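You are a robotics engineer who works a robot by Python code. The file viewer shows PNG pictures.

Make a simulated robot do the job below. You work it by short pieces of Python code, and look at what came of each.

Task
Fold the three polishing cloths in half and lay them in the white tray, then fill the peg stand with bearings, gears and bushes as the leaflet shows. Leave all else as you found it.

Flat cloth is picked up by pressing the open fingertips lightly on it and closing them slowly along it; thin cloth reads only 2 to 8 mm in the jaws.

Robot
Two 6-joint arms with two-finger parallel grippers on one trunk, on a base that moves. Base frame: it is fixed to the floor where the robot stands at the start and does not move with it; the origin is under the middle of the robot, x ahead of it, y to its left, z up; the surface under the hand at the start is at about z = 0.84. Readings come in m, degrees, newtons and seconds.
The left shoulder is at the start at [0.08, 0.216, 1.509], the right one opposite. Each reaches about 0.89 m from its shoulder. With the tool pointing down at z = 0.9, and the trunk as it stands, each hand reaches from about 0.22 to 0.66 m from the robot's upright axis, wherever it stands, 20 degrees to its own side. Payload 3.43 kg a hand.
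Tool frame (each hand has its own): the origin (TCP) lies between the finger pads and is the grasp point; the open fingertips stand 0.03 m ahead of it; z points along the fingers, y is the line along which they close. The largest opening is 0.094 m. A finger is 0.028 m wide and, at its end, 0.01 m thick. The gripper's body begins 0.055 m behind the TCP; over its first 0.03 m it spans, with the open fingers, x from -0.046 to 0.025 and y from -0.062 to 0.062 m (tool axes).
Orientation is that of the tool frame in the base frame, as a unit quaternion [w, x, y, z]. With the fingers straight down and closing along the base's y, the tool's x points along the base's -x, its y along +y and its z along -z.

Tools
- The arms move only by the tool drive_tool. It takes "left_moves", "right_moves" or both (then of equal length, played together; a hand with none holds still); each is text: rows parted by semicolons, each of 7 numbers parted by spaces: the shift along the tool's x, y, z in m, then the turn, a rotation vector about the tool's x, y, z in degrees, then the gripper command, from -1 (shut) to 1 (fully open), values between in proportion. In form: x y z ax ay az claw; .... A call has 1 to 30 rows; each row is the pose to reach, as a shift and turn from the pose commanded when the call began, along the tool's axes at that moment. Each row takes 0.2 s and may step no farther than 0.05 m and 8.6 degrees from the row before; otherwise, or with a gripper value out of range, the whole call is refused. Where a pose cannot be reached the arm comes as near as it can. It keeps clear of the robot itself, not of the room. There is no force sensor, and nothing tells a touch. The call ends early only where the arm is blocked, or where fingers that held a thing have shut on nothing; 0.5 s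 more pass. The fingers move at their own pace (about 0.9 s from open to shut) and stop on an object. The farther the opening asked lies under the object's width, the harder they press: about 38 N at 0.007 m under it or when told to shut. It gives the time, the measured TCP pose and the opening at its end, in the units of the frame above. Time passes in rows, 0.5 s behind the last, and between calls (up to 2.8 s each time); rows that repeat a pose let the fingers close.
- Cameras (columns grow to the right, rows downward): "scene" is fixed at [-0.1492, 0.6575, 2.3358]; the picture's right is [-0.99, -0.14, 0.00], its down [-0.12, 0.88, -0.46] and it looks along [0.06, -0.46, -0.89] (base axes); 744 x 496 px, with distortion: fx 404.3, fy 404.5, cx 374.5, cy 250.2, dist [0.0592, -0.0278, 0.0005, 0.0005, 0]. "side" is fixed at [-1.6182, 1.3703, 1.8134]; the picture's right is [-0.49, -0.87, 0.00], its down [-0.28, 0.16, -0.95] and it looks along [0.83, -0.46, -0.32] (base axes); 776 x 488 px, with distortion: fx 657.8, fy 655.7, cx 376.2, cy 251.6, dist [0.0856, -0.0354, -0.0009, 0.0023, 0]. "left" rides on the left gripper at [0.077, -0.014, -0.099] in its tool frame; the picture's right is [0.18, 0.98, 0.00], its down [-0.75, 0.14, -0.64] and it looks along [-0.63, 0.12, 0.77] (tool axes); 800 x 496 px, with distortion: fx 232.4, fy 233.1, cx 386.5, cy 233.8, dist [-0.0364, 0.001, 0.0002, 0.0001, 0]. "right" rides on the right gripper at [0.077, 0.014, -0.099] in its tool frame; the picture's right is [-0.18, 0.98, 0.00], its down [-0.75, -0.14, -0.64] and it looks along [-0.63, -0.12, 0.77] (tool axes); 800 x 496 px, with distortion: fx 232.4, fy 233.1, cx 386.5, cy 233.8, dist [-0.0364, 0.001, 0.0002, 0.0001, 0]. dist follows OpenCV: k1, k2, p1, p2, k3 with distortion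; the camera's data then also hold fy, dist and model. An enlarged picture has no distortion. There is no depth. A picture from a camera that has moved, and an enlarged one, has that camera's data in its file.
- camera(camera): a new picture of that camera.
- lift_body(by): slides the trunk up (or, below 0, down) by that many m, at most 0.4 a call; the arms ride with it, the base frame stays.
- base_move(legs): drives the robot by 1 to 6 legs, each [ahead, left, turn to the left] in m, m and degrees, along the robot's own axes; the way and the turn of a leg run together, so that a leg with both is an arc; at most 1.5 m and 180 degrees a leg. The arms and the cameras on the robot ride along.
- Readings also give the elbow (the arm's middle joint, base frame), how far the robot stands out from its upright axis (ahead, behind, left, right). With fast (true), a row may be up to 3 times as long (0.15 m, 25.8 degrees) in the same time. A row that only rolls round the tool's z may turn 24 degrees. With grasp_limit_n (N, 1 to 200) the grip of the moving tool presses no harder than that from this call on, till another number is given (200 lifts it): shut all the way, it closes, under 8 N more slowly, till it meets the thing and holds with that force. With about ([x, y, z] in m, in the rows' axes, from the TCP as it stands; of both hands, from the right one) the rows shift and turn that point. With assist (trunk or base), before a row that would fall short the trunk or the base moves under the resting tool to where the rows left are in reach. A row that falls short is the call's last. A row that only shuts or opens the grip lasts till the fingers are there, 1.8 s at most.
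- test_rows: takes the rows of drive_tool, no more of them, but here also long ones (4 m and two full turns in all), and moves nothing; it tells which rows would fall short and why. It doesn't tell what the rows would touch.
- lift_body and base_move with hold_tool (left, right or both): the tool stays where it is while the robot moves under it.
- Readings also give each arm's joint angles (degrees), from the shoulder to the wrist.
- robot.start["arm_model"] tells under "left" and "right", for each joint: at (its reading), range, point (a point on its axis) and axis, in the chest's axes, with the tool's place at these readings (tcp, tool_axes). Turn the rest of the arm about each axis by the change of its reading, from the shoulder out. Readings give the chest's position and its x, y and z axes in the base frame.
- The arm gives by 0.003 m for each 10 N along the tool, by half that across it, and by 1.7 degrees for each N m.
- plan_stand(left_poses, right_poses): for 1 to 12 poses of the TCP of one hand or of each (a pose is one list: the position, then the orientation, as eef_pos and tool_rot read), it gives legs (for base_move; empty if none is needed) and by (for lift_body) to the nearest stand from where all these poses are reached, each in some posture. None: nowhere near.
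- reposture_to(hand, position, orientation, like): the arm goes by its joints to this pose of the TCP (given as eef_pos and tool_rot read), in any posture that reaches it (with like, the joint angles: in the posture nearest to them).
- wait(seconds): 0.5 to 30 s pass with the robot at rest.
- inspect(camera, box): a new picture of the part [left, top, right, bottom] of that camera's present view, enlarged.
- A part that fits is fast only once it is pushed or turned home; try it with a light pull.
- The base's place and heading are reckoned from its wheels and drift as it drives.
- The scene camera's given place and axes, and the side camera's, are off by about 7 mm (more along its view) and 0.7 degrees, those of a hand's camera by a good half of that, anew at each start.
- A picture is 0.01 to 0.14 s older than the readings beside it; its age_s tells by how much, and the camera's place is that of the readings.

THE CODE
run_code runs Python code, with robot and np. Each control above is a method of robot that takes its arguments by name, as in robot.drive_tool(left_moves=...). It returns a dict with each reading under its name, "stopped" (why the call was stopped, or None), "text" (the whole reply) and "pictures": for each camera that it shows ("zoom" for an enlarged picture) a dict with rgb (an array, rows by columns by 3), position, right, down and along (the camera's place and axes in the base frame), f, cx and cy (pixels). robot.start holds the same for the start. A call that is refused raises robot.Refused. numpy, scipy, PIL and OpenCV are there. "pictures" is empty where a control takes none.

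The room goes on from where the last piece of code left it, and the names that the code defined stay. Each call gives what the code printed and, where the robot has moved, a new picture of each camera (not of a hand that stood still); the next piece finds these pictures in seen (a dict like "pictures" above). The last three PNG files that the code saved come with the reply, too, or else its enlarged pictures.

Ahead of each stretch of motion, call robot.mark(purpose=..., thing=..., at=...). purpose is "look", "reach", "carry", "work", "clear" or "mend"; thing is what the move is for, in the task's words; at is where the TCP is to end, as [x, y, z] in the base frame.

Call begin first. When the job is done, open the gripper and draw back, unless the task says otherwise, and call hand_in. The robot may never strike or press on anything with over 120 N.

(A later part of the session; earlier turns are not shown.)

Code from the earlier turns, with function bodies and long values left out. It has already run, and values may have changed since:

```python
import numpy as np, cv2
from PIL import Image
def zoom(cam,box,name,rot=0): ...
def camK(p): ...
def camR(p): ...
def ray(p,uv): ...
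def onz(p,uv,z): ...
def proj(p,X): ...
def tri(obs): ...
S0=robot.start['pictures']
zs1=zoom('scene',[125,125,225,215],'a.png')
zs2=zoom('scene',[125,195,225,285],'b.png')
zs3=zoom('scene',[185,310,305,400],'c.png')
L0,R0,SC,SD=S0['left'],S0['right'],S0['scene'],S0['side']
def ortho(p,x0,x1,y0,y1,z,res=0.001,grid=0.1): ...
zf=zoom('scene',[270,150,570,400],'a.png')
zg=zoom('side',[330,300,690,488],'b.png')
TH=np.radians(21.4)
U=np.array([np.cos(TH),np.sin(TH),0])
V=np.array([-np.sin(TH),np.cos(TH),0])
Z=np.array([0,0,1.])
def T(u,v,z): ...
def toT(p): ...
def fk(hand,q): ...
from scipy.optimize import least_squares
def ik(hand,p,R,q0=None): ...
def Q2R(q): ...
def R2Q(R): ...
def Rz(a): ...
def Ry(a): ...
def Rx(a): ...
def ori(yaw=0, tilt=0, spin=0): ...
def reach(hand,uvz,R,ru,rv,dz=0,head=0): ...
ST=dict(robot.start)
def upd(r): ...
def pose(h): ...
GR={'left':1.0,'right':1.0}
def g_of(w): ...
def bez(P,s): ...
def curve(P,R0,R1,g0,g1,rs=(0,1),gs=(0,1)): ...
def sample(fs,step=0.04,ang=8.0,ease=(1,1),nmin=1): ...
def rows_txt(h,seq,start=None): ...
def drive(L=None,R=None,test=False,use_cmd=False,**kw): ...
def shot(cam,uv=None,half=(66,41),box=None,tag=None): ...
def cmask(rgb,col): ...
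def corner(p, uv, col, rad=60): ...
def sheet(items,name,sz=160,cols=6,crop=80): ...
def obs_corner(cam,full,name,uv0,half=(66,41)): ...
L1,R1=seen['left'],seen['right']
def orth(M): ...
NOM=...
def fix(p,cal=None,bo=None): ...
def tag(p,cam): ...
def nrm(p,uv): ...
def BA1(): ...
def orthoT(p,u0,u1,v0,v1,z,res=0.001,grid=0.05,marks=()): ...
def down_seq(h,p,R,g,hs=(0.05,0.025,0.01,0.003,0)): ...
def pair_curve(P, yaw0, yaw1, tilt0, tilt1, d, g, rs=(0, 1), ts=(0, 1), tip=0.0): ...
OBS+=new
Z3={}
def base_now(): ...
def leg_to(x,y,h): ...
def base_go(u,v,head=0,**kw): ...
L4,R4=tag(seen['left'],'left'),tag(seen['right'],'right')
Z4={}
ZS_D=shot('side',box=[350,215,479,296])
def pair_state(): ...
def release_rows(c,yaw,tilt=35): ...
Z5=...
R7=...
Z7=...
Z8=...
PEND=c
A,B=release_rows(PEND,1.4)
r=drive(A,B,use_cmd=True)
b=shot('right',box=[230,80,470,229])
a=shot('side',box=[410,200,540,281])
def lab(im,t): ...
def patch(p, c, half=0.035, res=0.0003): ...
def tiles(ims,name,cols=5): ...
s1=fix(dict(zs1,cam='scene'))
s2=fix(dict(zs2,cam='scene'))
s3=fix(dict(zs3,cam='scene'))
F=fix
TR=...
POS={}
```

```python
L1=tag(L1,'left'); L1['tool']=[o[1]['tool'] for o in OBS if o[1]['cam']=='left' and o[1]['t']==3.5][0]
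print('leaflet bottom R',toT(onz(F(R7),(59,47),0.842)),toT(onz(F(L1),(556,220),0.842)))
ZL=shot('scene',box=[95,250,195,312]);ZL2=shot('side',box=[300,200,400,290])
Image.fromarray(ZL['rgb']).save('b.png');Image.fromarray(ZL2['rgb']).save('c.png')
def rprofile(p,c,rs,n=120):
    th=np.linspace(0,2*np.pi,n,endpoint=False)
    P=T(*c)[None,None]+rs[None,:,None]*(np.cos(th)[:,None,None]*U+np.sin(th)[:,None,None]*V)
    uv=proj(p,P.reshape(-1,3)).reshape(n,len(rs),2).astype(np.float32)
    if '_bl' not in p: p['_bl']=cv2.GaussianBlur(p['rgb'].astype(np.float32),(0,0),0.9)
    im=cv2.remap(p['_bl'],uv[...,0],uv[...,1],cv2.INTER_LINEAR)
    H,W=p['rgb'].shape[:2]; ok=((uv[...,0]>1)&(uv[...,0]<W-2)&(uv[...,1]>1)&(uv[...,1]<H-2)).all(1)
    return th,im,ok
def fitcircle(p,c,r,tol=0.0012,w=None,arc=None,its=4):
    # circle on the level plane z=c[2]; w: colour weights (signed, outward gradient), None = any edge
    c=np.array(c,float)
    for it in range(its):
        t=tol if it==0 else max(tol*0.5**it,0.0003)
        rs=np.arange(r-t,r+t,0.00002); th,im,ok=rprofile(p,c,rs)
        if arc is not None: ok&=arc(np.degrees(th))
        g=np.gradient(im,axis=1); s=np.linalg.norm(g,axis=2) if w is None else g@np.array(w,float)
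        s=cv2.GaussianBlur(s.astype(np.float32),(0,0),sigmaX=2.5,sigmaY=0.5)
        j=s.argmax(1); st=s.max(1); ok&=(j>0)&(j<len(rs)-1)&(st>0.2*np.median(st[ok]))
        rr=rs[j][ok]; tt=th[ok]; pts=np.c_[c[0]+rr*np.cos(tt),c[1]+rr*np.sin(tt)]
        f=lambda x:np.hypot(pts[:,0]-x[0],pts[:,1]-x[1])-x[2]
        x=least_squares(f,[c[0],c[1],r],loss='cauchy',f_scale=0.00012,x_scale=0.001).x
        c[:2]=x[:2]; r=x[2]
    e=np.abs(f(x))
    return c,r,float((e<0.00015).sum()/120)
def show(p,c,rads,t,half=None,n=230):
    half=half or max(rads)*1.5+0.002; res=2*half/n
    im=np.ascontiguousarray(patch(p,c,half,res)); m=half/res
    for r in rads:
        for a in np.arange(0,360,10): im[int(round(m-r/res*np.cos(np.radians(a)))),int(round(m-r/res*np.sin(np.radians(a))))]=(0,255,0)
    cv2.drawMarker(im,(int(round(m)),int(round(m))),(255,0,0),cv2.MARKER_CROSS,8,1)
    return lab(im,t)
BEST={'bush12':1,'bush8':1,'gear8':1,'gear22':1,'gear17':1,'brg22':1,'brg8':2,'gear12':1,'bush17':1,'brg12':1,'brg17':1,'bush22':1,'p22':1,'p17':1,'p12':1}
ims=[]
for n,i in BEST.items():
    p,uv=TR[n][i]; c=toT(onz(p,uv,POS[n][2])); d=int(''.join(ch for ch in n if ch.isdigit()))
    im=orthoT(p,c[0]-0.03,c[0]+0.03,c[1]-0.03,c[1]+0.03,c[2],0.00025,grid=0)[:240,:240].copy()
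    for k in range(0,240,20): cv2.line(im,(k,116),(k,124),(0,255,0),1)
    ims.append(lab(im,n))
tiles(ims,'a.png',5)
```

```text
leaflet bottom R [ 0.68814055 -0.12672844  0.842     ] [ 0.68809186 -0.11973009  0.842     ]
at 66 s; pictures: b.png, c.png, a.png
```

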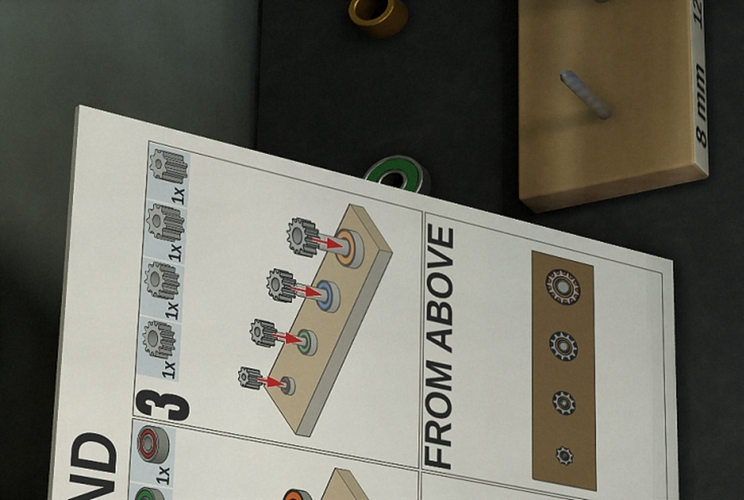

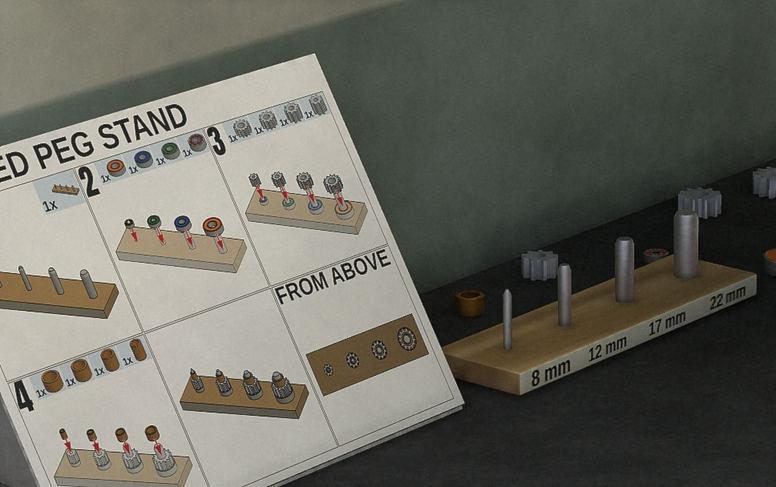

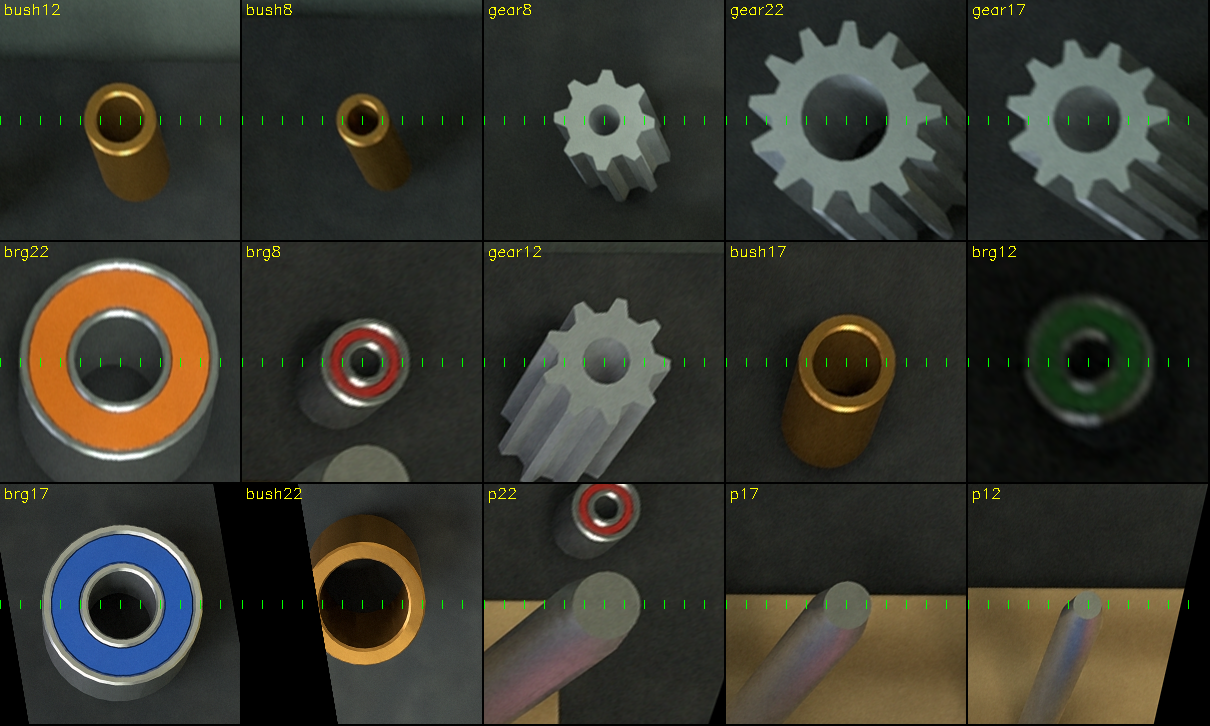

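```python
LTR=toT(tri([(F(ZL),(78,104)),(F(ZL2),(315,54))])[0]); LBR=toT(tri([(F(ZL),(673,259)),(F(ZL2),(463,403))])[0]); print(LTR,LBR)
tp,tR=pose('left')
zs=shot('side',tuple(proj(F(dict(SD,cam='side')),tp-0.06*tR[:,2])),half=(64,41)); zc_=shot('scene',tuple(proj(F(dict(SC,cam='scene')),tp-0.06*tR[:,2])),half=(62,41))
out=[]
for z in (zs,zc_):
    im=cv2.resize(z['rgb'],None,fx=2,fy=2,interpolation=cv2.INTER_CUBIC); f=F(z)
    def box(lo,hi,col):
        import itertools
        C=np.array(list(itertools.product(*zip(lo,hi)))); uv=(proj(f,C@tR.T+tp)*2+0.5)
        for i in range(8):
            for j in range(i):
                if bin(i^j).count('1')==1: cv2.line(im,tuple(int(x) for x in uv[i]),tuple(int(x) for x in uv[j]),col,1)
    box([-0.046,-0.062,-0.085],[0.025,0.062,-0.055],(255,0,0)); box([0.065,-0.03,-0.125],[0.10,0.002,-0.09],(0,255,0)); box([-0.014,0.009,-0.055],[0.014,0.019,0.03],(255,255,0))
    out.append(im[150:850,400:1150])
Image.fromarray(np.hstack(out)).save('a.png')
def aik(hand,tip,R,ru,rv,dz,head=0):
    Rb=Rz(np.degrees(TH)+head); W=Rb.T@(T(*tip)-0.235*R[:,2]-T(ru,rv,1.5084+dz))-np.array([0.0796,0.2156*(1 if hand=='left' else -1),0])
    r=np.hypot(W[0],W[1]); D=np.hypot(r,W[2]); L1_,L2_=0.3643,0.3197
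    if D>L1_+L2_-0.002: return D,999,999,999
    a=np.arctan2(r,-W[2]); b=np.arccos((L1_**2+D*D-L2_**2)/(2*L1_*D)); c=np.arccos((L2_**2+D*D-L1_**2)/(2*L2_*D))
    fa=a+c+np.radians(6.64); q1=np.arctan2(W[1],W[0])
    d=np.array([np.sin(fa)*np.cos(q1),np.sin(fa)*np.sin(q1),-np.cos(fa)])
    return D,np.degrees(np.arccos(d@(Rb.T@R[:,2]))),np.degrees(q1),1.5084+dz-L1_*np.cos(a-b)
print(aik('left',(0.478,0.208,0.84),ori(0,0,-90),0,0,-0.1))
```

```text
[ 0.83743031 -0.12402084  1.10281826] [ 0.68677735 -0.12235363  0.84522351]
(np.float64(0.5195535391083387), np.float64(100.60587080578249), np.float64(-1.0928592249232003), np.float64(1.0528888300791002))
at 66 s; pictures: a.png
```

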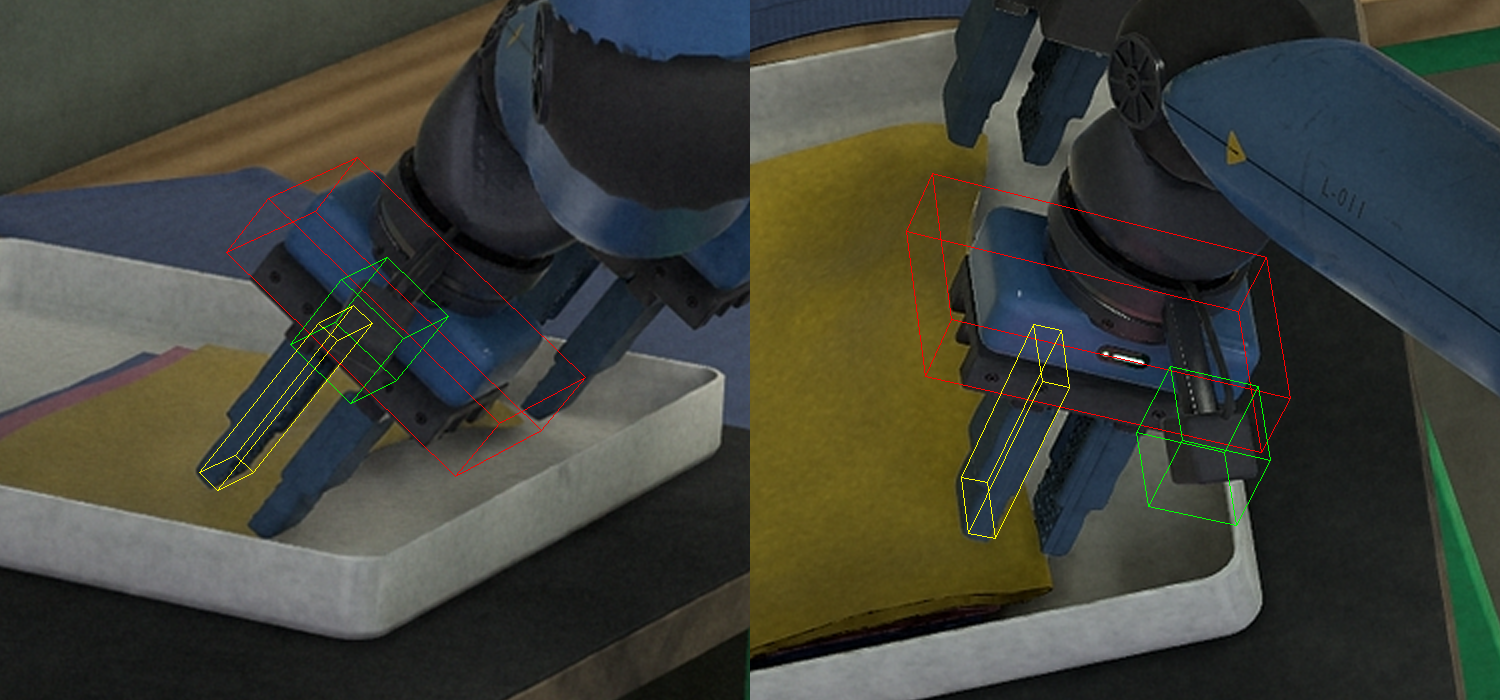

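```python
TASKS=[('brg22','right'),('brg17','left'),('brg12','left'),('brg8','right'),('gear22','right'),('gear17','right'),('gear12','left'),('gear8','right'),('bush22','left'),('bush17','left'),('bush12','right'),('bush8','right')]
def num(n): return int(''.join(ch for ch in n if ch.isdigit()))
def yaw_to(hand,uv,ru,rv): 
    return np.degrees(np.arctan2(uv[1]-rv-0.2156*(1 if hand=='left' else -1),uv[0]-ru-0.08))
def ok(n,hand,t,ru,rv,dz):
    a=POS[n]; b=POS['p%d'%num(n)]
    ya=np.clip(yaw_to(hand,a,ru,rv),-15,15) if a[0]>0.7 else yaw_to(hand,a,ru,rv); yb=np.clip(yaw_to(hand,b,ru,rv),-20,20) if num(n)!=8 else 0
    for c,y,z in ((a,ya,0.842),(a,ya,0.90),(b,yb,0.862),(b,yb,0.955)):
        D,q5,_,_=aik(hand,(c[0],c[1],z),ori(y,t),ru,rv,dz)
        if D>0.672 or q5>112: return False
    return True
res=[]
for ru in (0.08,0.10,0.12,0.14):
  for rv in (-0.38,-0.42,-0.46,-0.5,-0.54):
    for dz in (-0.1,-0.13,-0.16,-0.19,-0.22,-0.25):
        ts=[next((t for t in range(0,50,3) if ok(n,h,t,ru,rv,dz)),99) for n,h in TASKS]
        res.append((sum(x*x for x in ts),ru,rv,dz,ts))
res.sort()
print([n for n,_ in TASKS])
for x in res[:10]: print(x)
for x in [x for x in res if x[1]==0.12][:5]: print(x)
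```

```text
['brg22', 'brg17', 'brg12', 'brg8', 'gear22', 'gear17', 'gear12', 'gear8', 'bush22', 'bush17', 'bush12', 'bush8']
(2493, 0.14, -0.42, -0.16, [12, 15, 15, 12, 12, 6, 15, 12, 9, 15, 24, 18])
(2880, 0.14, -0.42, -0.13, [6, 9, 9, 18, 9, 9, 21, 18, 3, 9, 30, 21])
(2925, 0.14, -0.38, -0.16, [15, 12, 15, 3, 15, 9, 21, 3, 9, 12, 30, 21])
(3465, 0.14, -0.38, -0.13, [9, 6, 9, 6, 9, 12, 24, 6, 0, 12, 39, 27])
(3537, 0.14, -0.46, -0.16, [12, 15, 15, 24, 12, 6, 15, 24, 12, 15, 21, 24])
(3609, 0.12, -0.42, -0.16, [9, 12, 15, 18, 9, 12, 21, 18, 6, 12, 33, 24])
(3699, 0.14, -0.42, -0.19, [18, 21, 21, 6, 18, 15, 21, 6, 18, 21, 21, 15])
(3825, 0.12, -0.42, -0.19, [18, 18, 21, 12, 18, 9, 21, 12, 15, 18, 27, 18])
(3942, 0.12, -0.38, -0.19, [18, 15, 18, 3, 18, 15, 21, 6, 12, 15, 33, 24])
(3978, 0.12, -0.38, -0.16, [12, 9, 12, 9, 12, 12, 27, 9, 6, 12, 39, 27])
(3609, 0.12, -0.42, -0.16, [9, 12, 15, 18, 9, 12, 21, 18, 6, 12, 33, 24])
(3825, 0.12, -0.42, -0.19, [18, 18, 21, 12, 18, 9, 21, 12, 15, 18, 27, 18])
(3942, 0.12, -0.38, -0.19, [18, 15, 18, 3, 18, 15, 21, 6, 12, 15, 33, 24])
(3978, 0.12, -0.38, -0.16, [12, 9, 12, 9, 12, 12, 27, 9, 6, 12, 39, 27])
(4590, 0.12, -0.46, -0.19, [15, 18, 21, 24, 15, 9, 21, 24, 15, 18, 24, 24])
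at 66 s; pictures: none, as the robot has not moved
```

```python
fz,fg=F(dict(zf,cam='scene')),F(dict(zg,cam='side'))
def line2(a,ua,b,ub):
    na=np.cross(*ray(a,ua)); nb=np.cross(*ray(b,ub)); out=[]
    for z in (0.3,0.8,1.1,1.55):
        out.append(np.linalg.solve(np.array([na,nb,Z]),[na@a['position'],nb@b['position'],z]))
    return np.round(out,3)
print(line2(fz,[(172,355),(199,237)],fg,[(218,338),(267,0)]))
print(line2(fz,[(174,355),(213,237)],fg,[(222,338),(317,0)]))
a=shot('scene',box=[270,40,420,290]); b=shot('side',box=[450,60,680,480])
Image.fromarray(a['rgb']).save('a.png');Image.fromarray(b['rgb']).save('b.png'); CA,CB=a,b
```

```text
[[ 0.224  0.106  0.3  ]
 [ 0.129  0.113  0.8  ]
 [ 0.073  0.117  1.1  ]
 [-0.012  0.123  1.55 ]]
[[ 0.22   0.105  0.3  ]
 [ 0.108  0.059  0.8  ]
 [ 0.041  0.032  1.1  ]
 [-0.06  -0.008  1.55 ]]
at 66 s; pictures: a.png, b.png
```

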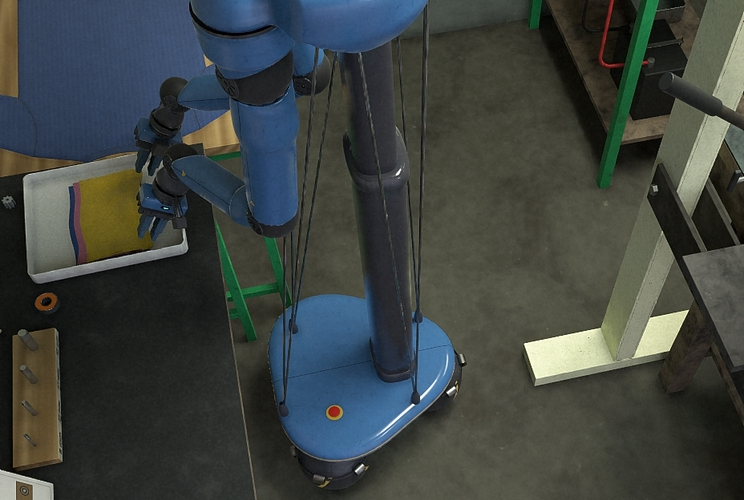

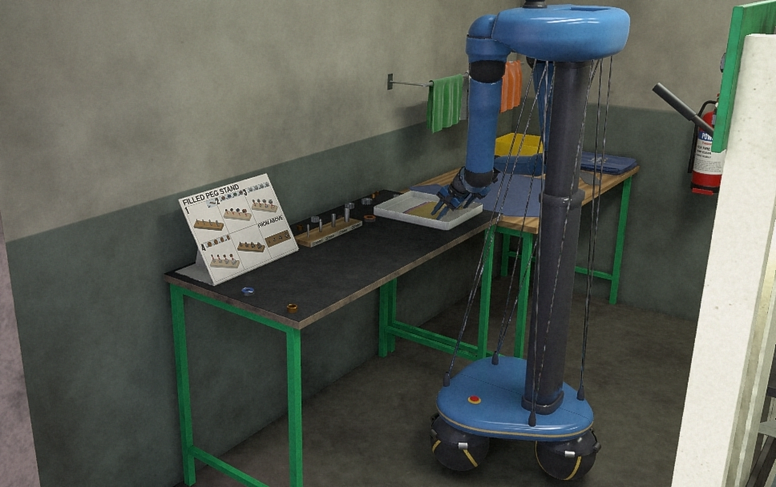

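```python
ZT={'left':0.8400,'right':0.8406}
DIM={'brg22':(0.050,0.014),'brg17':(0.040,0.012),'brg12':(0.032,0.010),'brg8':(0.022,0.007),
 'gear22':(0.049,0.018),'gear17':(0.041,0.018),'gear12':(0.032,0.018),'gear8':(0.0255,0.018),
 'bush22':(0.030,0.015),'bush17':(0.024,0.015),'bush12':(0.018,0.015),'bush8':(0.013,0.015)}
def grasp_pose(n,h,c,yaw,tilt):
    R=ori(yaw,tilt); t=np.radians(tilt); brg=n.startswith('brg')
    cl=0.0012 if brg else 0.003
    ztip=ZT[h]+cl+0.013*np.sin(t); zm=(ztip+ZT[h]+DIM[n][1])/2
    fw=Rz(yaw)@U
    dx=(0.003 if brg else 0.002 if n.startswith('bush') else 0.0)*min(1,tilt/12)
    tip=T(c[0],c[1],ztip)+fw*((zm-ztip)*np.tan(t)+dx)
    return tip-0.03*R[:,2],R
STAND=(0.135,-0.42,-0.16)
gR,RR=grasp_pose('brg22','right',POS['brg22'],12,14); gL,RL=grasp_pose('brg17','left',POS['brg17'],45,15)
for h,n,g_,R_ in (('right','brg22',gR,RR),('left','brg17',gL,RL)):
    print(reach(h,toT(g_),R_,*STAND),reach(h,toT(g_)+[0,0,0.06],R_,*STAND))
print(reach('right',(0.705,-0.444,0.995),RR,*STAND))
cb=toT(np.array(ST['chest position'])); dB=T(STAND[0]-cb[0],STAND[1]-cb[1],STAND[2])
pl=gL+0.06*Z-dB; pr=gR+0.06*Z-dB
(p0,Rl),(p1,Rr)=pose('left'),pose('right')
fl=curve([p0,p0+0.16*Z+0.01*U,p0+0.2*Z+0.15*V+0.08*U,pl+0.08*U-0.2*V,pl],Rl,RL,GR['left'],g_of(0.058),rs=(0.06,1),gs=(0.15,0.6))
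fr=curve([p1,p1+0.12*Z,pr-0.04*V-0.06*U,pr],Rr,RR,GR['right'],g_of(0.066),rs=(0.1,1),gs=(0.2,0.7))
A,B=sample([fl,fr],step=0.045,ang=8.3); print(len(A))
r=drive(A,B,test=True)
```

```text
(array([ -8.,  12.,   0.,  97.,   1., -95.,  -4.]), np.float64(0.0), array([ 0.327, -0.62 ,  1.002])) (array([  -8.,   15.,    0.,  104.,    1., -106.,   -4.]), np.float64(0.0), array([ 0.344, -0.618,  1.009]))
(array([ 54.,  30.,   0.,  69.,   2., -85.,  -9.]), np.float64(0.0), array([ 0.339, -0.029,  1.054])) (array([ 54.,  32.,   0.,  78.,   2., -95.,  -9.]), np.float64(0.0), array([ 0.344, -0.023,  1.06 ]))
(array([ -22.,   27.,    0.,   98.,   -3., -111.,    9.]), np.float64(0.0), array([ 0.396, -0.561,  1.042]))
22
every row is in reach
at 66 s; pictures: scene, side
```

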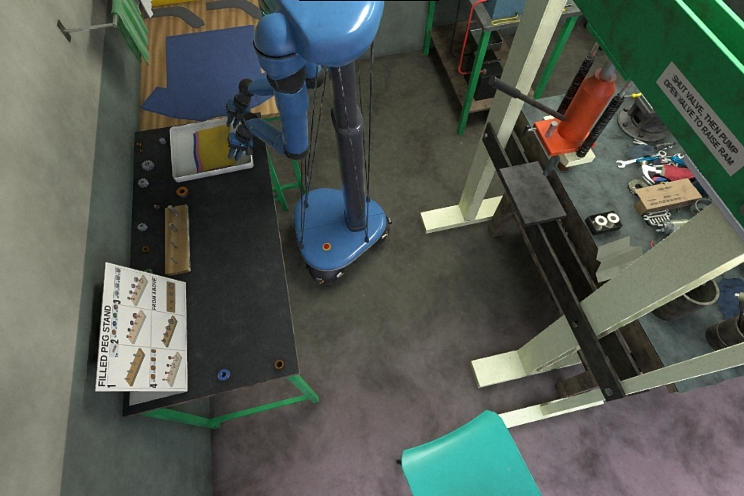

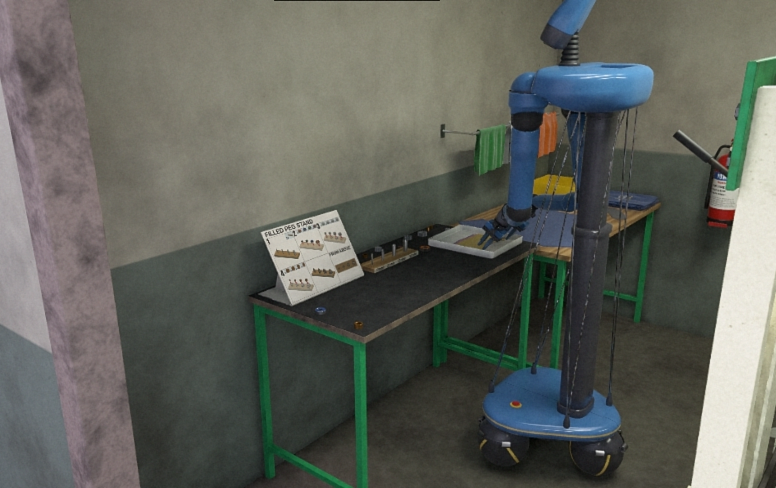

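```python
robot.mark(purpose='reach',thing='orange bearing (22 mm)',at=[float(x) for x in gR])
r=drive(A,B)
a=shot('scene',box=[150,100,274,182]); Image.fromarray(a['rgb']).save('b.png')
a=shot('side',box=[410,200,540,281]); Image.fromarray(a['rgb']).save('c.png')
```

```text
left T [0.4684 0.0808 1.097 ] err mm [ 1.9 -1.5  3.5] ang 0.42 w 0.0584 q [54.0, 31.7, 0.0, 78.7, 2.1, -95.2, -8.8]
right T [ 0.5894 -0.7549  1.094 ] err mm [ 0.8 -0.8 -0.1] ang 0.37 w 0.0665 q [-7.3, 15.0, 0.0, 104.7, 1.4, -105.5, -4.0]
t 71.3 stopped None chest z 1.5084
at 71 s; pictures: scene, right, left, side, b.png, c.png
```

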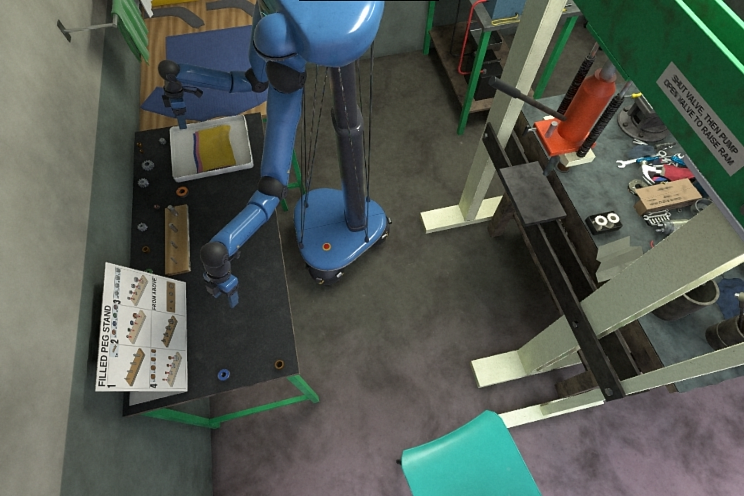

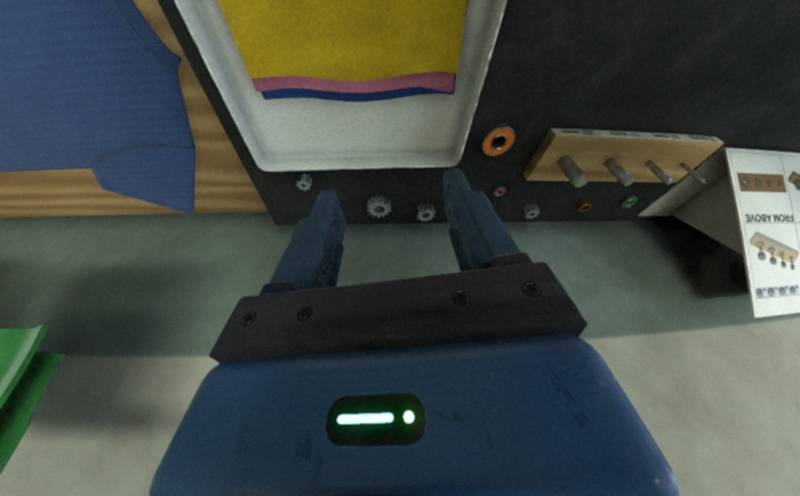

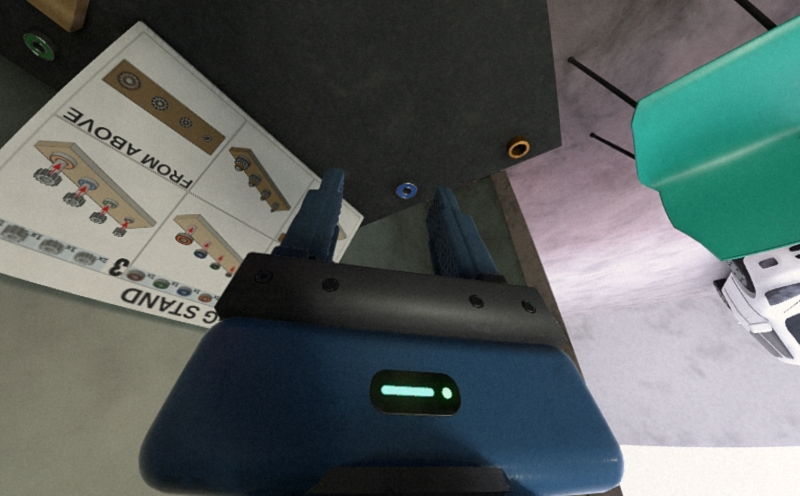

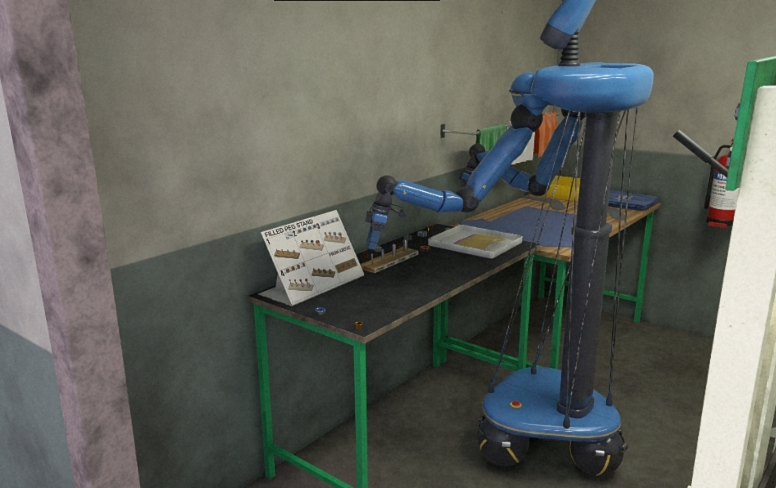

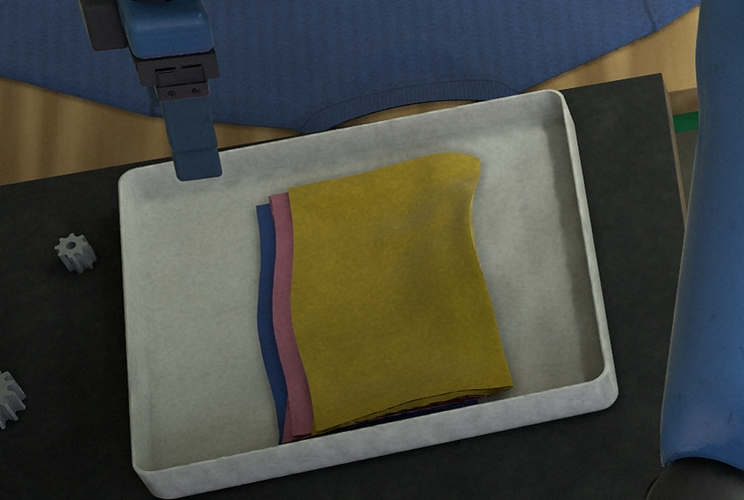

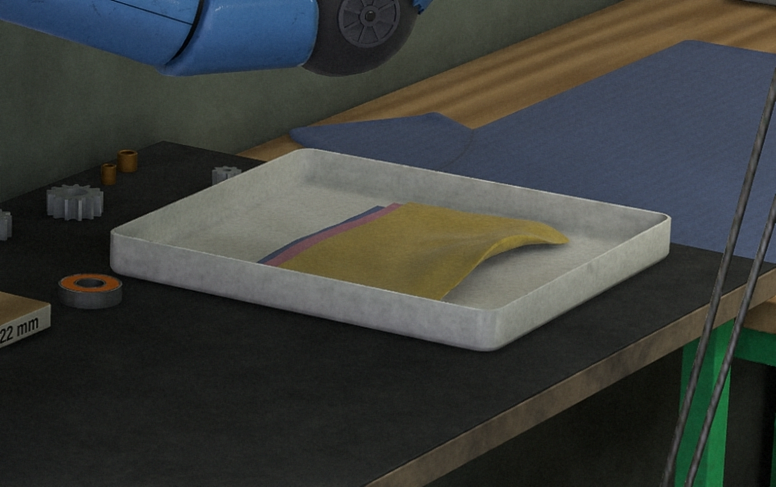

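```python
sa=F(shot('scene',box=[150,100,274,182])); sb=F(shot('side',box=[410,200,540,281]))
print('fold R corner',toT(tri([(sa,(479,156)),(sb,(567,241))])[0]))
# fold edge: scene points against the side outline
side_edge=np.array([(567,241),(550,243),(530,243),(510,244),(495,251),(480,262),(465,275),(452,287),(443,298)],float)
for uv in [(480,175),(472,200),(471,225),(477,255),(484,290),(496,330),(505,360)]:
    best=min(((np.linalg.norm(tri([(sa,uv),(sb,a+(b-a)*k)])[1]),tuple(a+(b-a)*k)) for a,b in zip(side_edge[:-1],side_edge[1:]) for k in np.linspace(0,1,10)))
    print(uv,toT(tri([(sa,uv),(sb,best[1])])[0]).round(3),round(best[0]*1000,1))
Z10={'Ra':shot('right',box=[470,110,610,197]),'Rb':shot('right',box=[580,140,720,227]),'La':shot('left',(406,190)),'Lb':shot('left',(518,148)),'Lc':shot('left',(40,46))}
a=shot('right',box=[200,0,520,190]); Image.fromarray(a['rgb']).save('a.png')
```

```text
fold R corner [ 0.45405777 -0.91461503  0.84618393]
(480, 175) [ 0.452 -0.891  0.851] 0.4
(472, 200) [ 0.459 -0.859  0.857] 0.4
(471, 225) [ 0.46  -0.827  0.864] 0.3
(477, 255) [ 0.458 -0.793  0.865] 0.1
(484, 290) [ 0.456 -0.761  0.86 ] 0.3
(496, 330) [ 0.451 -0.722  0.856] 0.3
(505, 360) [ 0.446 -0.694  0.855] 3.1
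at 71 s; pictures: a.png
```

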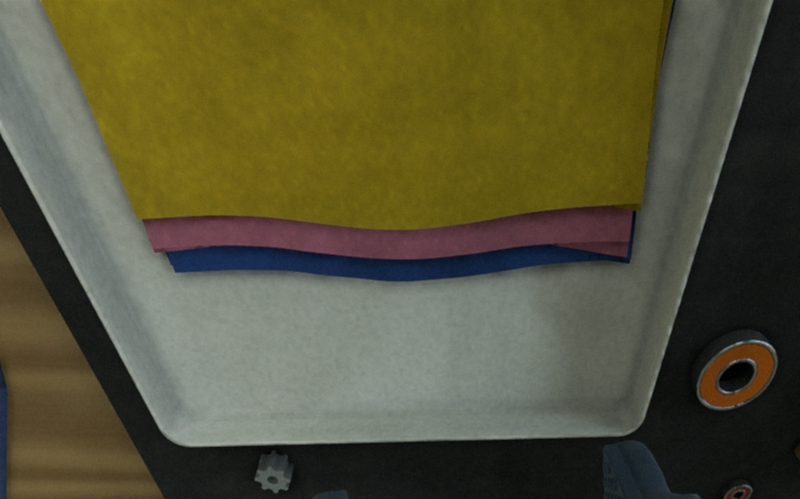

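```python
r=base_go(STAND[0],STAND[1])
Z11={'R':tag(robot.camera(camera='right')['pictures']['right'],'right'),'L':tag(robot.camera(camera='left')['pictures']['left'],'left')}
a=shot('scene',box=[230,150,420,330]); Image.fromarray(a['rgb']).save('a.png')
print(toT(onz(F(Z11['R']),(0,0),0.84)))
for n in ('brg22','p22','p17','p12','p8','brg8','gear22','gear17','gear12','bush17','brg12','gear8','bush12','bush8'): print(n,proj(F(Z11['R']),T(*POS[n])).round())
```

```text
leg [ 0.0953  0.1854 -0.1493]
t: 73.6
left_eef_pos: [0.4287, 0.4559, 1.0953]
left_tool_rot: [0.108, -0.542, 0.83, 0.073]
left_width: 0.0584
left_joint angles: [54.0, 31.8, 0.0, 78.5, 2.2, -95.3, -8.8]
left_elbow: [0.33, 0.103, 1.22]
right_eef_pos: [0.8461, -0.2778, 1.0939]
right_tool_rot: [0.116, -0.286, 0.951, 0.035]
right_width: 0.0665
right_joint angles: [-7.4, 15.1, 0.0, 104.6, 1.3, -105.7, -4.1]
right_elbow: [0.547, -0.4501, 1.168]
trunk travel left (down, up): [-0.84, 0.0]
robot x, y, heading: [0.2803, -0.3409, 21.5]
stands out: [0.58, 0.41, 0.73, 0.37]
chest position: [0.2799, -0.3385, 1.5084]
chest axes: [[0.9301, 0.3672, -0.0013], [-0.3672, 0.9301, -0.0021], [0.0005, 0.0024, 1.0]]
base T [ 0.1371 -0.4173  1.5084] 0.14392122662453843
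[ 0.61516195 -0.96422124  0.84      ]
brg22 [380.  69.]
p22 [492. 117.]
p17 [559. 120.]
p12 [613. 122.]
p8 [666. 123.]
brg8 [413. 147.]
gear22 [266. 172.]
gear17 [328. 180.]
gear12 [463. 179.]
bush17 [524. 171.]
brg12 [582. 167.]
gear8 [157. 136.]
bush12 [200. 189.]
bush8 [221. 184.]
at 74 s; pictures: scene, right, left, side, a.png
```

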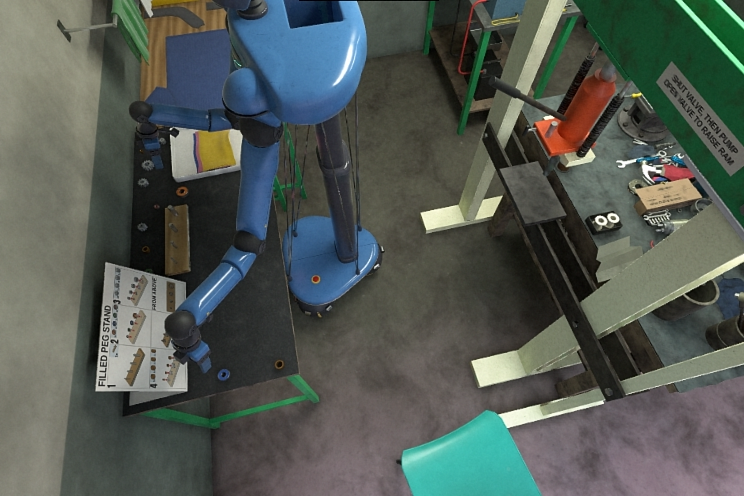

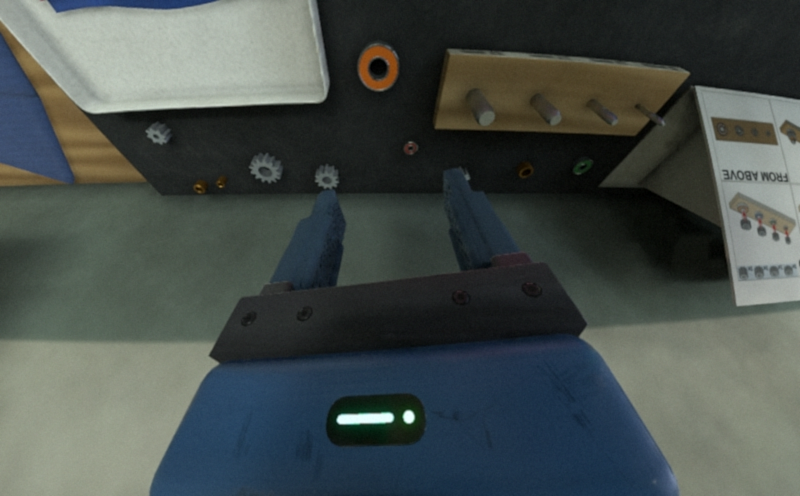

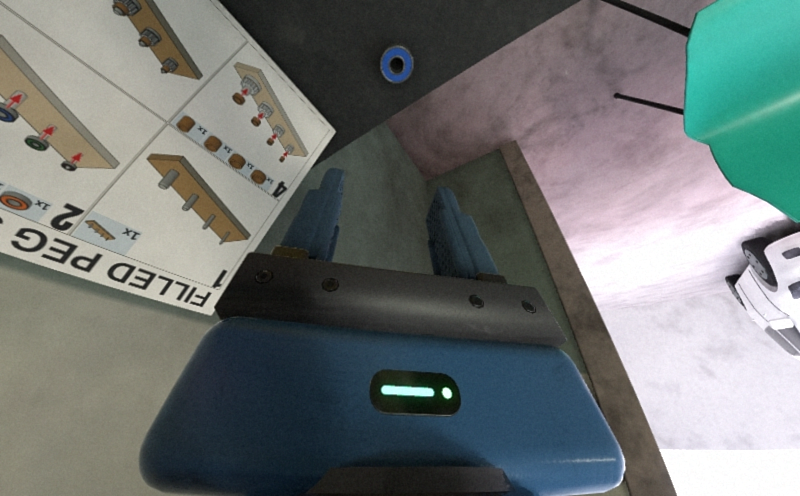

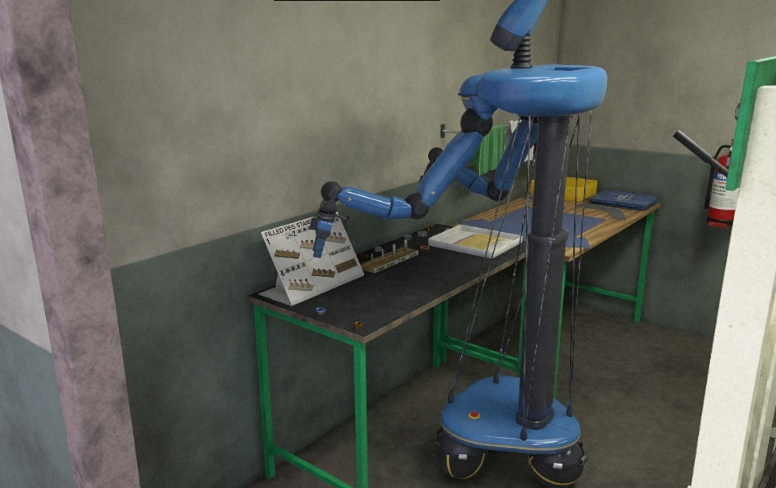

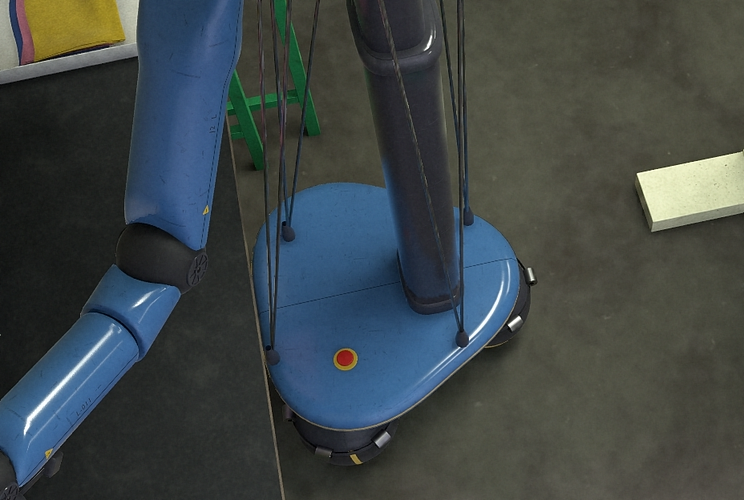

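```python
r=robot.inspect(camera='right',box=[320,28,452,110]); print(r.keys(), r['text']); print(r['pictures']['zoom']['position'],Z11['R']['position'],seen['right']['position'])
r=robot.camera(camera='right'); print(r.keys()); print(r['text'])
tp,tR=pose('right'); print(tp+tR@NOM['right'][0])
```

```text
dict_keys(['stopped', 'text', '5.70 times; it has an f, cx and cy of its own', 'pictures']) 5.70 times; it has an f, cx and cy of its own
[ 0.7566 -0.3196  1.172 ] [ 0.7566 -0.3196  1.172 ] [ 0.7566 -0.3196  1.172 ]
dict_keys(['stopped', 'text', 'taken', 'pictures'])
taken
[ 0.75609005 -0.32056109  1.17197014]
at 74 s; pictures: 213_zoom.png
```

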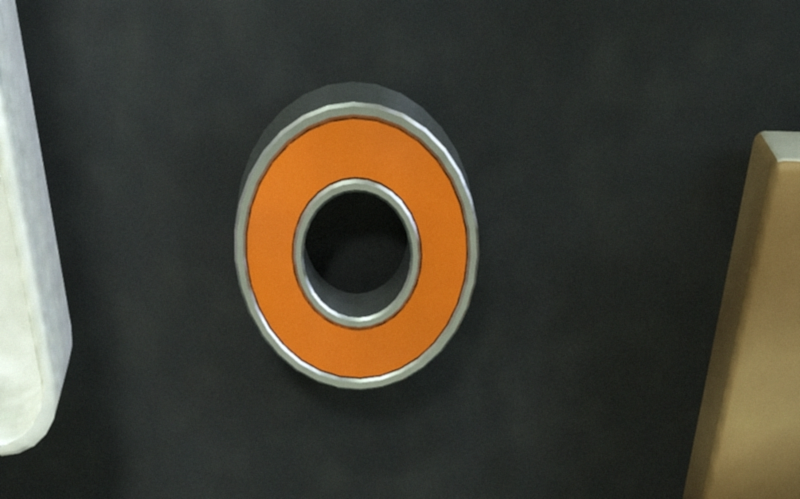

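```python
from scipy.signal import fftconvolve
FEAT={'brg22':[(0.0225,(-1,0,1)),(0.0132,(1,0,-1))],'brg17':[(0.0177,(1,0,-1)),(0.0106,(-1,0,1))],
 'brg12':[(0.0138,(.5,-1,.5)),(0.0078,(-.5,1,-.5))],'brg8':[(0.0089,(-1,.5,.5)),(0.0056,(1,-.5,-.5))],
 'gear22':[(0.011,(.33,.33,.33))],'gear17':[(0.0085,(.33,.33,.33))],'gear12':[(0.006,(.33,.33,.33))],'gear8':[(0.004,(.33,.33,.33))],
 'bush22':[(0.0113,(.7,.3,0))],'bush17':[(0.0087,(.7,.3,0))],'bush12':[(0.0062,(.7,.3,0))],'bush8':[(0.0042,(.7,.3,0))],
 'p22':[(0.0083,None)],'p17':[(0.0058,None)],'p12':[(0.0033,None)],'p8':[(0.0013,None)]}
for n in DIM: POS[n][2]=0.8403+DIM[n][1]
def coarse(p,c,feats,search):
    rmax=max(f[0] for f in feats); res=max(0.0001,rmax/80); half=rmax+search+4*res
    N=int(half/res); g=(np.arange(-N,N+1))*res
    P=T(*c)[None,None]+g[:,None,None]*U+g[None,:,None]*V
    uv=proj(p,P.reshape(-1,3)).reshape(2*N+1,2*N+1,2).astype(np.float32)
    im=cv2.remap(p['rgb'].astype(np.float32),uv[...,0],uv[...,1],cv2.INTER_LINEAR,borderMode=cv2.BORDER_REPLICATE)
    im=cv2.GaussianBlur(im,(0,0),1.3); S=0
    for r,w in feats:
        k=int(r/res)+4; y,x=np.mgrid[-k:k+1,-k:k+1]; rr=np.hypot(x,y)+1e-9
        ring=np.exp(-((rr-r/res)/1.5)**2/2); ring/=ring.sum()
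        if w is None:
            gy,gx=np.gradient(im,axis=(0,1)); a=(gx*gx-gy*gy).sum(2); b=(2*gx*gy).sum(2); m=(gx*gx+gy*gy).sum(2)+1e-6
            k_=np.minimum(np.sqrt(m),2.5)/m
            S=S+fftconvolve(a*k_,ring*(x*x-y*y)/rr**2,'same')+fftconvolve(b*k_,ring*2*x*y/rr**2,'same')
        else:
            gy,gx=np.gradient(im@np.array(w,np.float32)); m=np.hypot(gx,gy)+1e-6; k_=np.minimum(m,4)/m
            S=S-fftconvolve(gx*k_,ring*x/rr,'same')-fftconvolve(gy*k_,ring*y/rr,'same')
    S[np.hypot(g[:,None],g[None])>search]=-1e9
    i,j=np.unravel_index(S.argmax(),S.shape)
    return np.array([c[0]+g[i],c[1]+g[j],c[2]])
CO=[]
def measure(p,n,c=None,search=0.004,keep=True,tol=0.0007):
    f=fix(p); c=np.array(POS[n] if c is None else c,float)
    c=coarse(f,c,FEAT[n],search); out=[]
    for k,(r,w) in enumerate(FEAT[n]):
        cc,rr,q=fitcircle(f,c,r,tol=min(tol,r*0.35),w=w); out.append((cc,rr,q))
    o=dict(n=n,p=p,c=np.average([x[0] for x in out],axis=0,weights=[x[2]+1e-3 for x in out]),r=[x[1] for x in out],q=[x[2] for x in out])
    th=np.arange(8)*np.pi/4
    o['dirs']=[np.array([camR(f)@(T(*cc)+rr*(np.cos(a)*U+np.sin(a)*V)-f['position']) for a in th]) for cc,rr,q in out]
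    o['img']=show(f,o['c'],o['r'],n+' '+p['cam'][0]+' %.1f'%p.get('t',0))
    print(n,p['cam'],'c',o['c'].round(4),'d',((o['c']-POS[n])*1000).round(1)[:2],'r',np.round(np.array(o['r'])*1000,2),'q',np.round(o['q'],2))
    return o
def look(cam,n,c=None,search=0.004,half=(66,41),**kw):
    c=np.array(POS[n] if c is None else c,float)
    full=dict(cam=cam,tool=pose(cam) if cam in('left','right') else None,**{k:S0[cam][k] for k in('f','fy','cx','cy','dist')})
    uv=proj(fix(full),T(*c)); p=shot(cam,uv,half)
    return measure(p,n,c,search,**kw)
o=[look('right','brg22',search=0.012)]
d=o[0]['c']-POS['brg22']
for n in ('p22','p17','p12','brg8','gear22','gear17','bush17','brg12','gear8','bush12','bush8'): o.append(look('right',n,POS[n]+d,search=0.005))
o.append(look('left','brg17',search=0.012))
tiles([x['img'] for x in o],'a.png',5); o11=o
```

```text
brg22 right c [ 0.6872 -0.5697  0.8543] d [-0.3 -1.9] r [22.29 13.1 ] q [0.98 0.9 ]
p22 right c [ 0.7122 -0.4491  0.9186] d [ 1.9 -5.3] r [8.44] q [0.99]
p17 right c [ 0.7131 -0.3637  0.9155] d [ 0.9 -3.2] r [6.] q [0.99]
p12 right c [ 0.7153 -0.2795  0.9098] d [0.3 3.7] r [3.59] q [0.93]
brg8 right c [ 0.798  -0.5184  0.8473] d [ 1.7 -2.9] r [8.52 6.16] q [0.96 0.83]
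gear22 right c [ 0.8334 -0.7545  0.8583] d [-1.5 -0.6] r [10.8] q [0.8]
gear17 right c [ 0.8528 -0.6574  0.8583] d [-1.4 -1.3] r [8.36] q [0.86]
bush17 right c [ 0.8375 -0.3094  0.8553] d [-1.9  0.4] r [8.35] q [0.77]
brg12 right c [ 0.828  -0.2044  0.8503] d [0.5 1.5] r [13.4   8.25] q [0.68 0.73]
gear8 right c [ 0.768  -0.8865  0.8583] d [-1.6  0.9] r [3.85] q [0.95]
bush12 right c [ 0.872  -0.8871  0.8553] d [-0.9 -0.2] r [5.82] q [0.59]
bush8 right c [ 0.8612 -0.8438  0.8553] d [-1.3 -0.6] r [3.91] q [0.65]
brg17 left c [0.5646 0.2699 0.8523] d [-0.5 -0.7] r [17.32 10.63] q [0.99 0.88]
at 74 s; pictures: a.png
```

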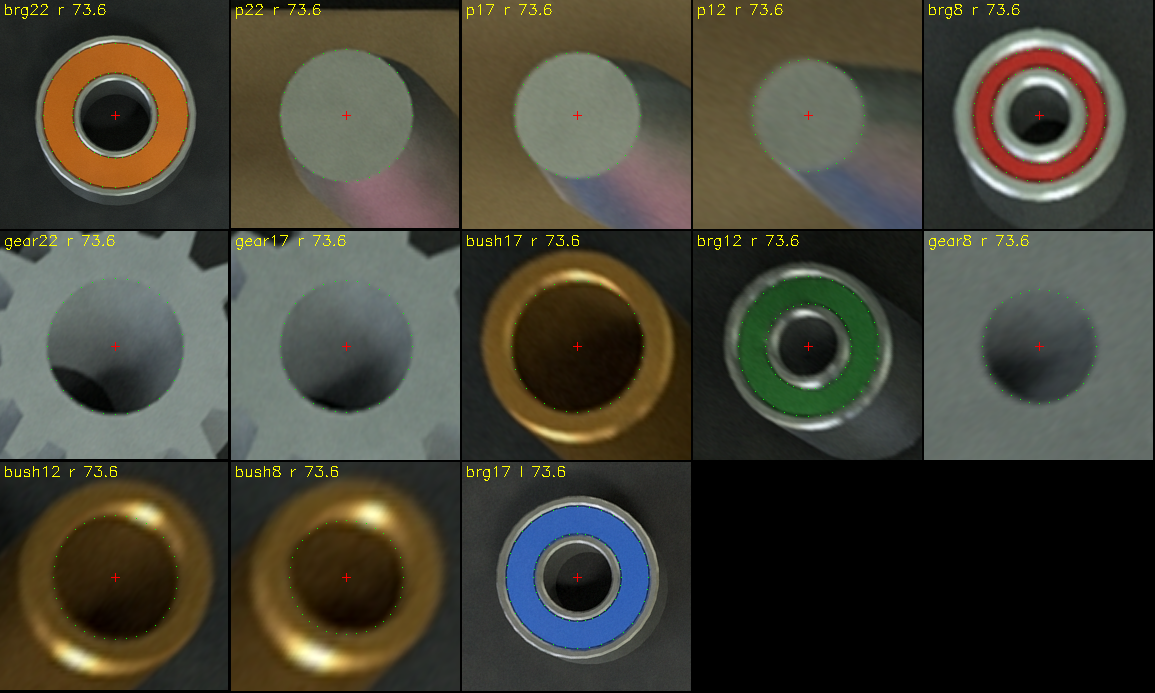

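```python
CO+=o11
o=look('right','p8',POS['p8']+[0.001,0.002,0],search=0.006); CO.append(o)
r=upd(robot.lift_body(by=STAND[2])); print(r['text'])
o=[o,look('right','brg22',search=0.006),look('left','brg17',search=0.006)]
for n in ('p22','p17','p12','p8','brg8','gear22','gear17','gear12','bush17','brg12','gear8','bush12','bush8'):
    full=dict(cam='right',tool=pose('right'),**{k:S0['right'][k] for k in('f','fy','cx','cy','dist')}); print(n,proj(fix(full),T(*POS[n])).round(),end=' ')
tiles([x['img'] for x in o],'a.png',5); CO+=o[1:]
```

```text
p8 right c [ 0.714  -0.2102  0.911 ] d [ 1.7 -1.5] r [1.55] q [0.79]
t: 76.1
left_eef_pos: [0.4285, 0.4535, 0.9382]
left_tool_rot: [0.109, -0.542, 0.83, 0.074]
left_width: 0.0584
left_joint angles: [54.0, 31.9, 0.0, 78.5, 2.2, -95.4, -8.8]
left_elbow: [0.33, 0.103, 1.06]
right_eef_pos: [0.8457, -0.2804, 0.9352]
right_tool_rot: [0.117, -0.285, 0.951, 0.036]
right_width: 0.0665
right_joint angles: [-7.4, 15.2, 0.0, 104.6, 1.3, -105.8, -4.1]
right_elbow: [0.547, -0.45, 1.008]
trunk travel left (down, up): [-0.68, 0.16]
robot x, y, heading: [0.2803, -0.3414, 21.5]
stands out: [0.58, 0.41, 0.73, 0.37]
chest position: [0.2791, -0.3422, 1.3483]
chest axes: [[0.9302, 0.367, 0.0], [-0.367, 0.9302, 0.0], [0.0, 0.0, 1.0]]
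brg22 right c [ 0.686  -0.5698  0.8543] d [-1.6 -1.9] r [22.12 13.06] q [1.   0.83]
brg17 left c [0.5632 0.2689 0.8523] d [-1.9 -1.6] r [17.39 10.45] q [0.68 0.78]
p22 [564. 230.] p17 [658. 227.] p12 [725. 222.] p8 [791. 221.] brg8 [429. 227.] gear22 [234. 257.] gear17 [317. 263.] gear12 [492. 258.] bush17 [572. 249.] brg12 [643. 239.] gear8 [ 78. 226.] bush12 [153. 271.] bush8 [179. 266.]
at 76 s; pictures: scene, right, left, side, a.png
```

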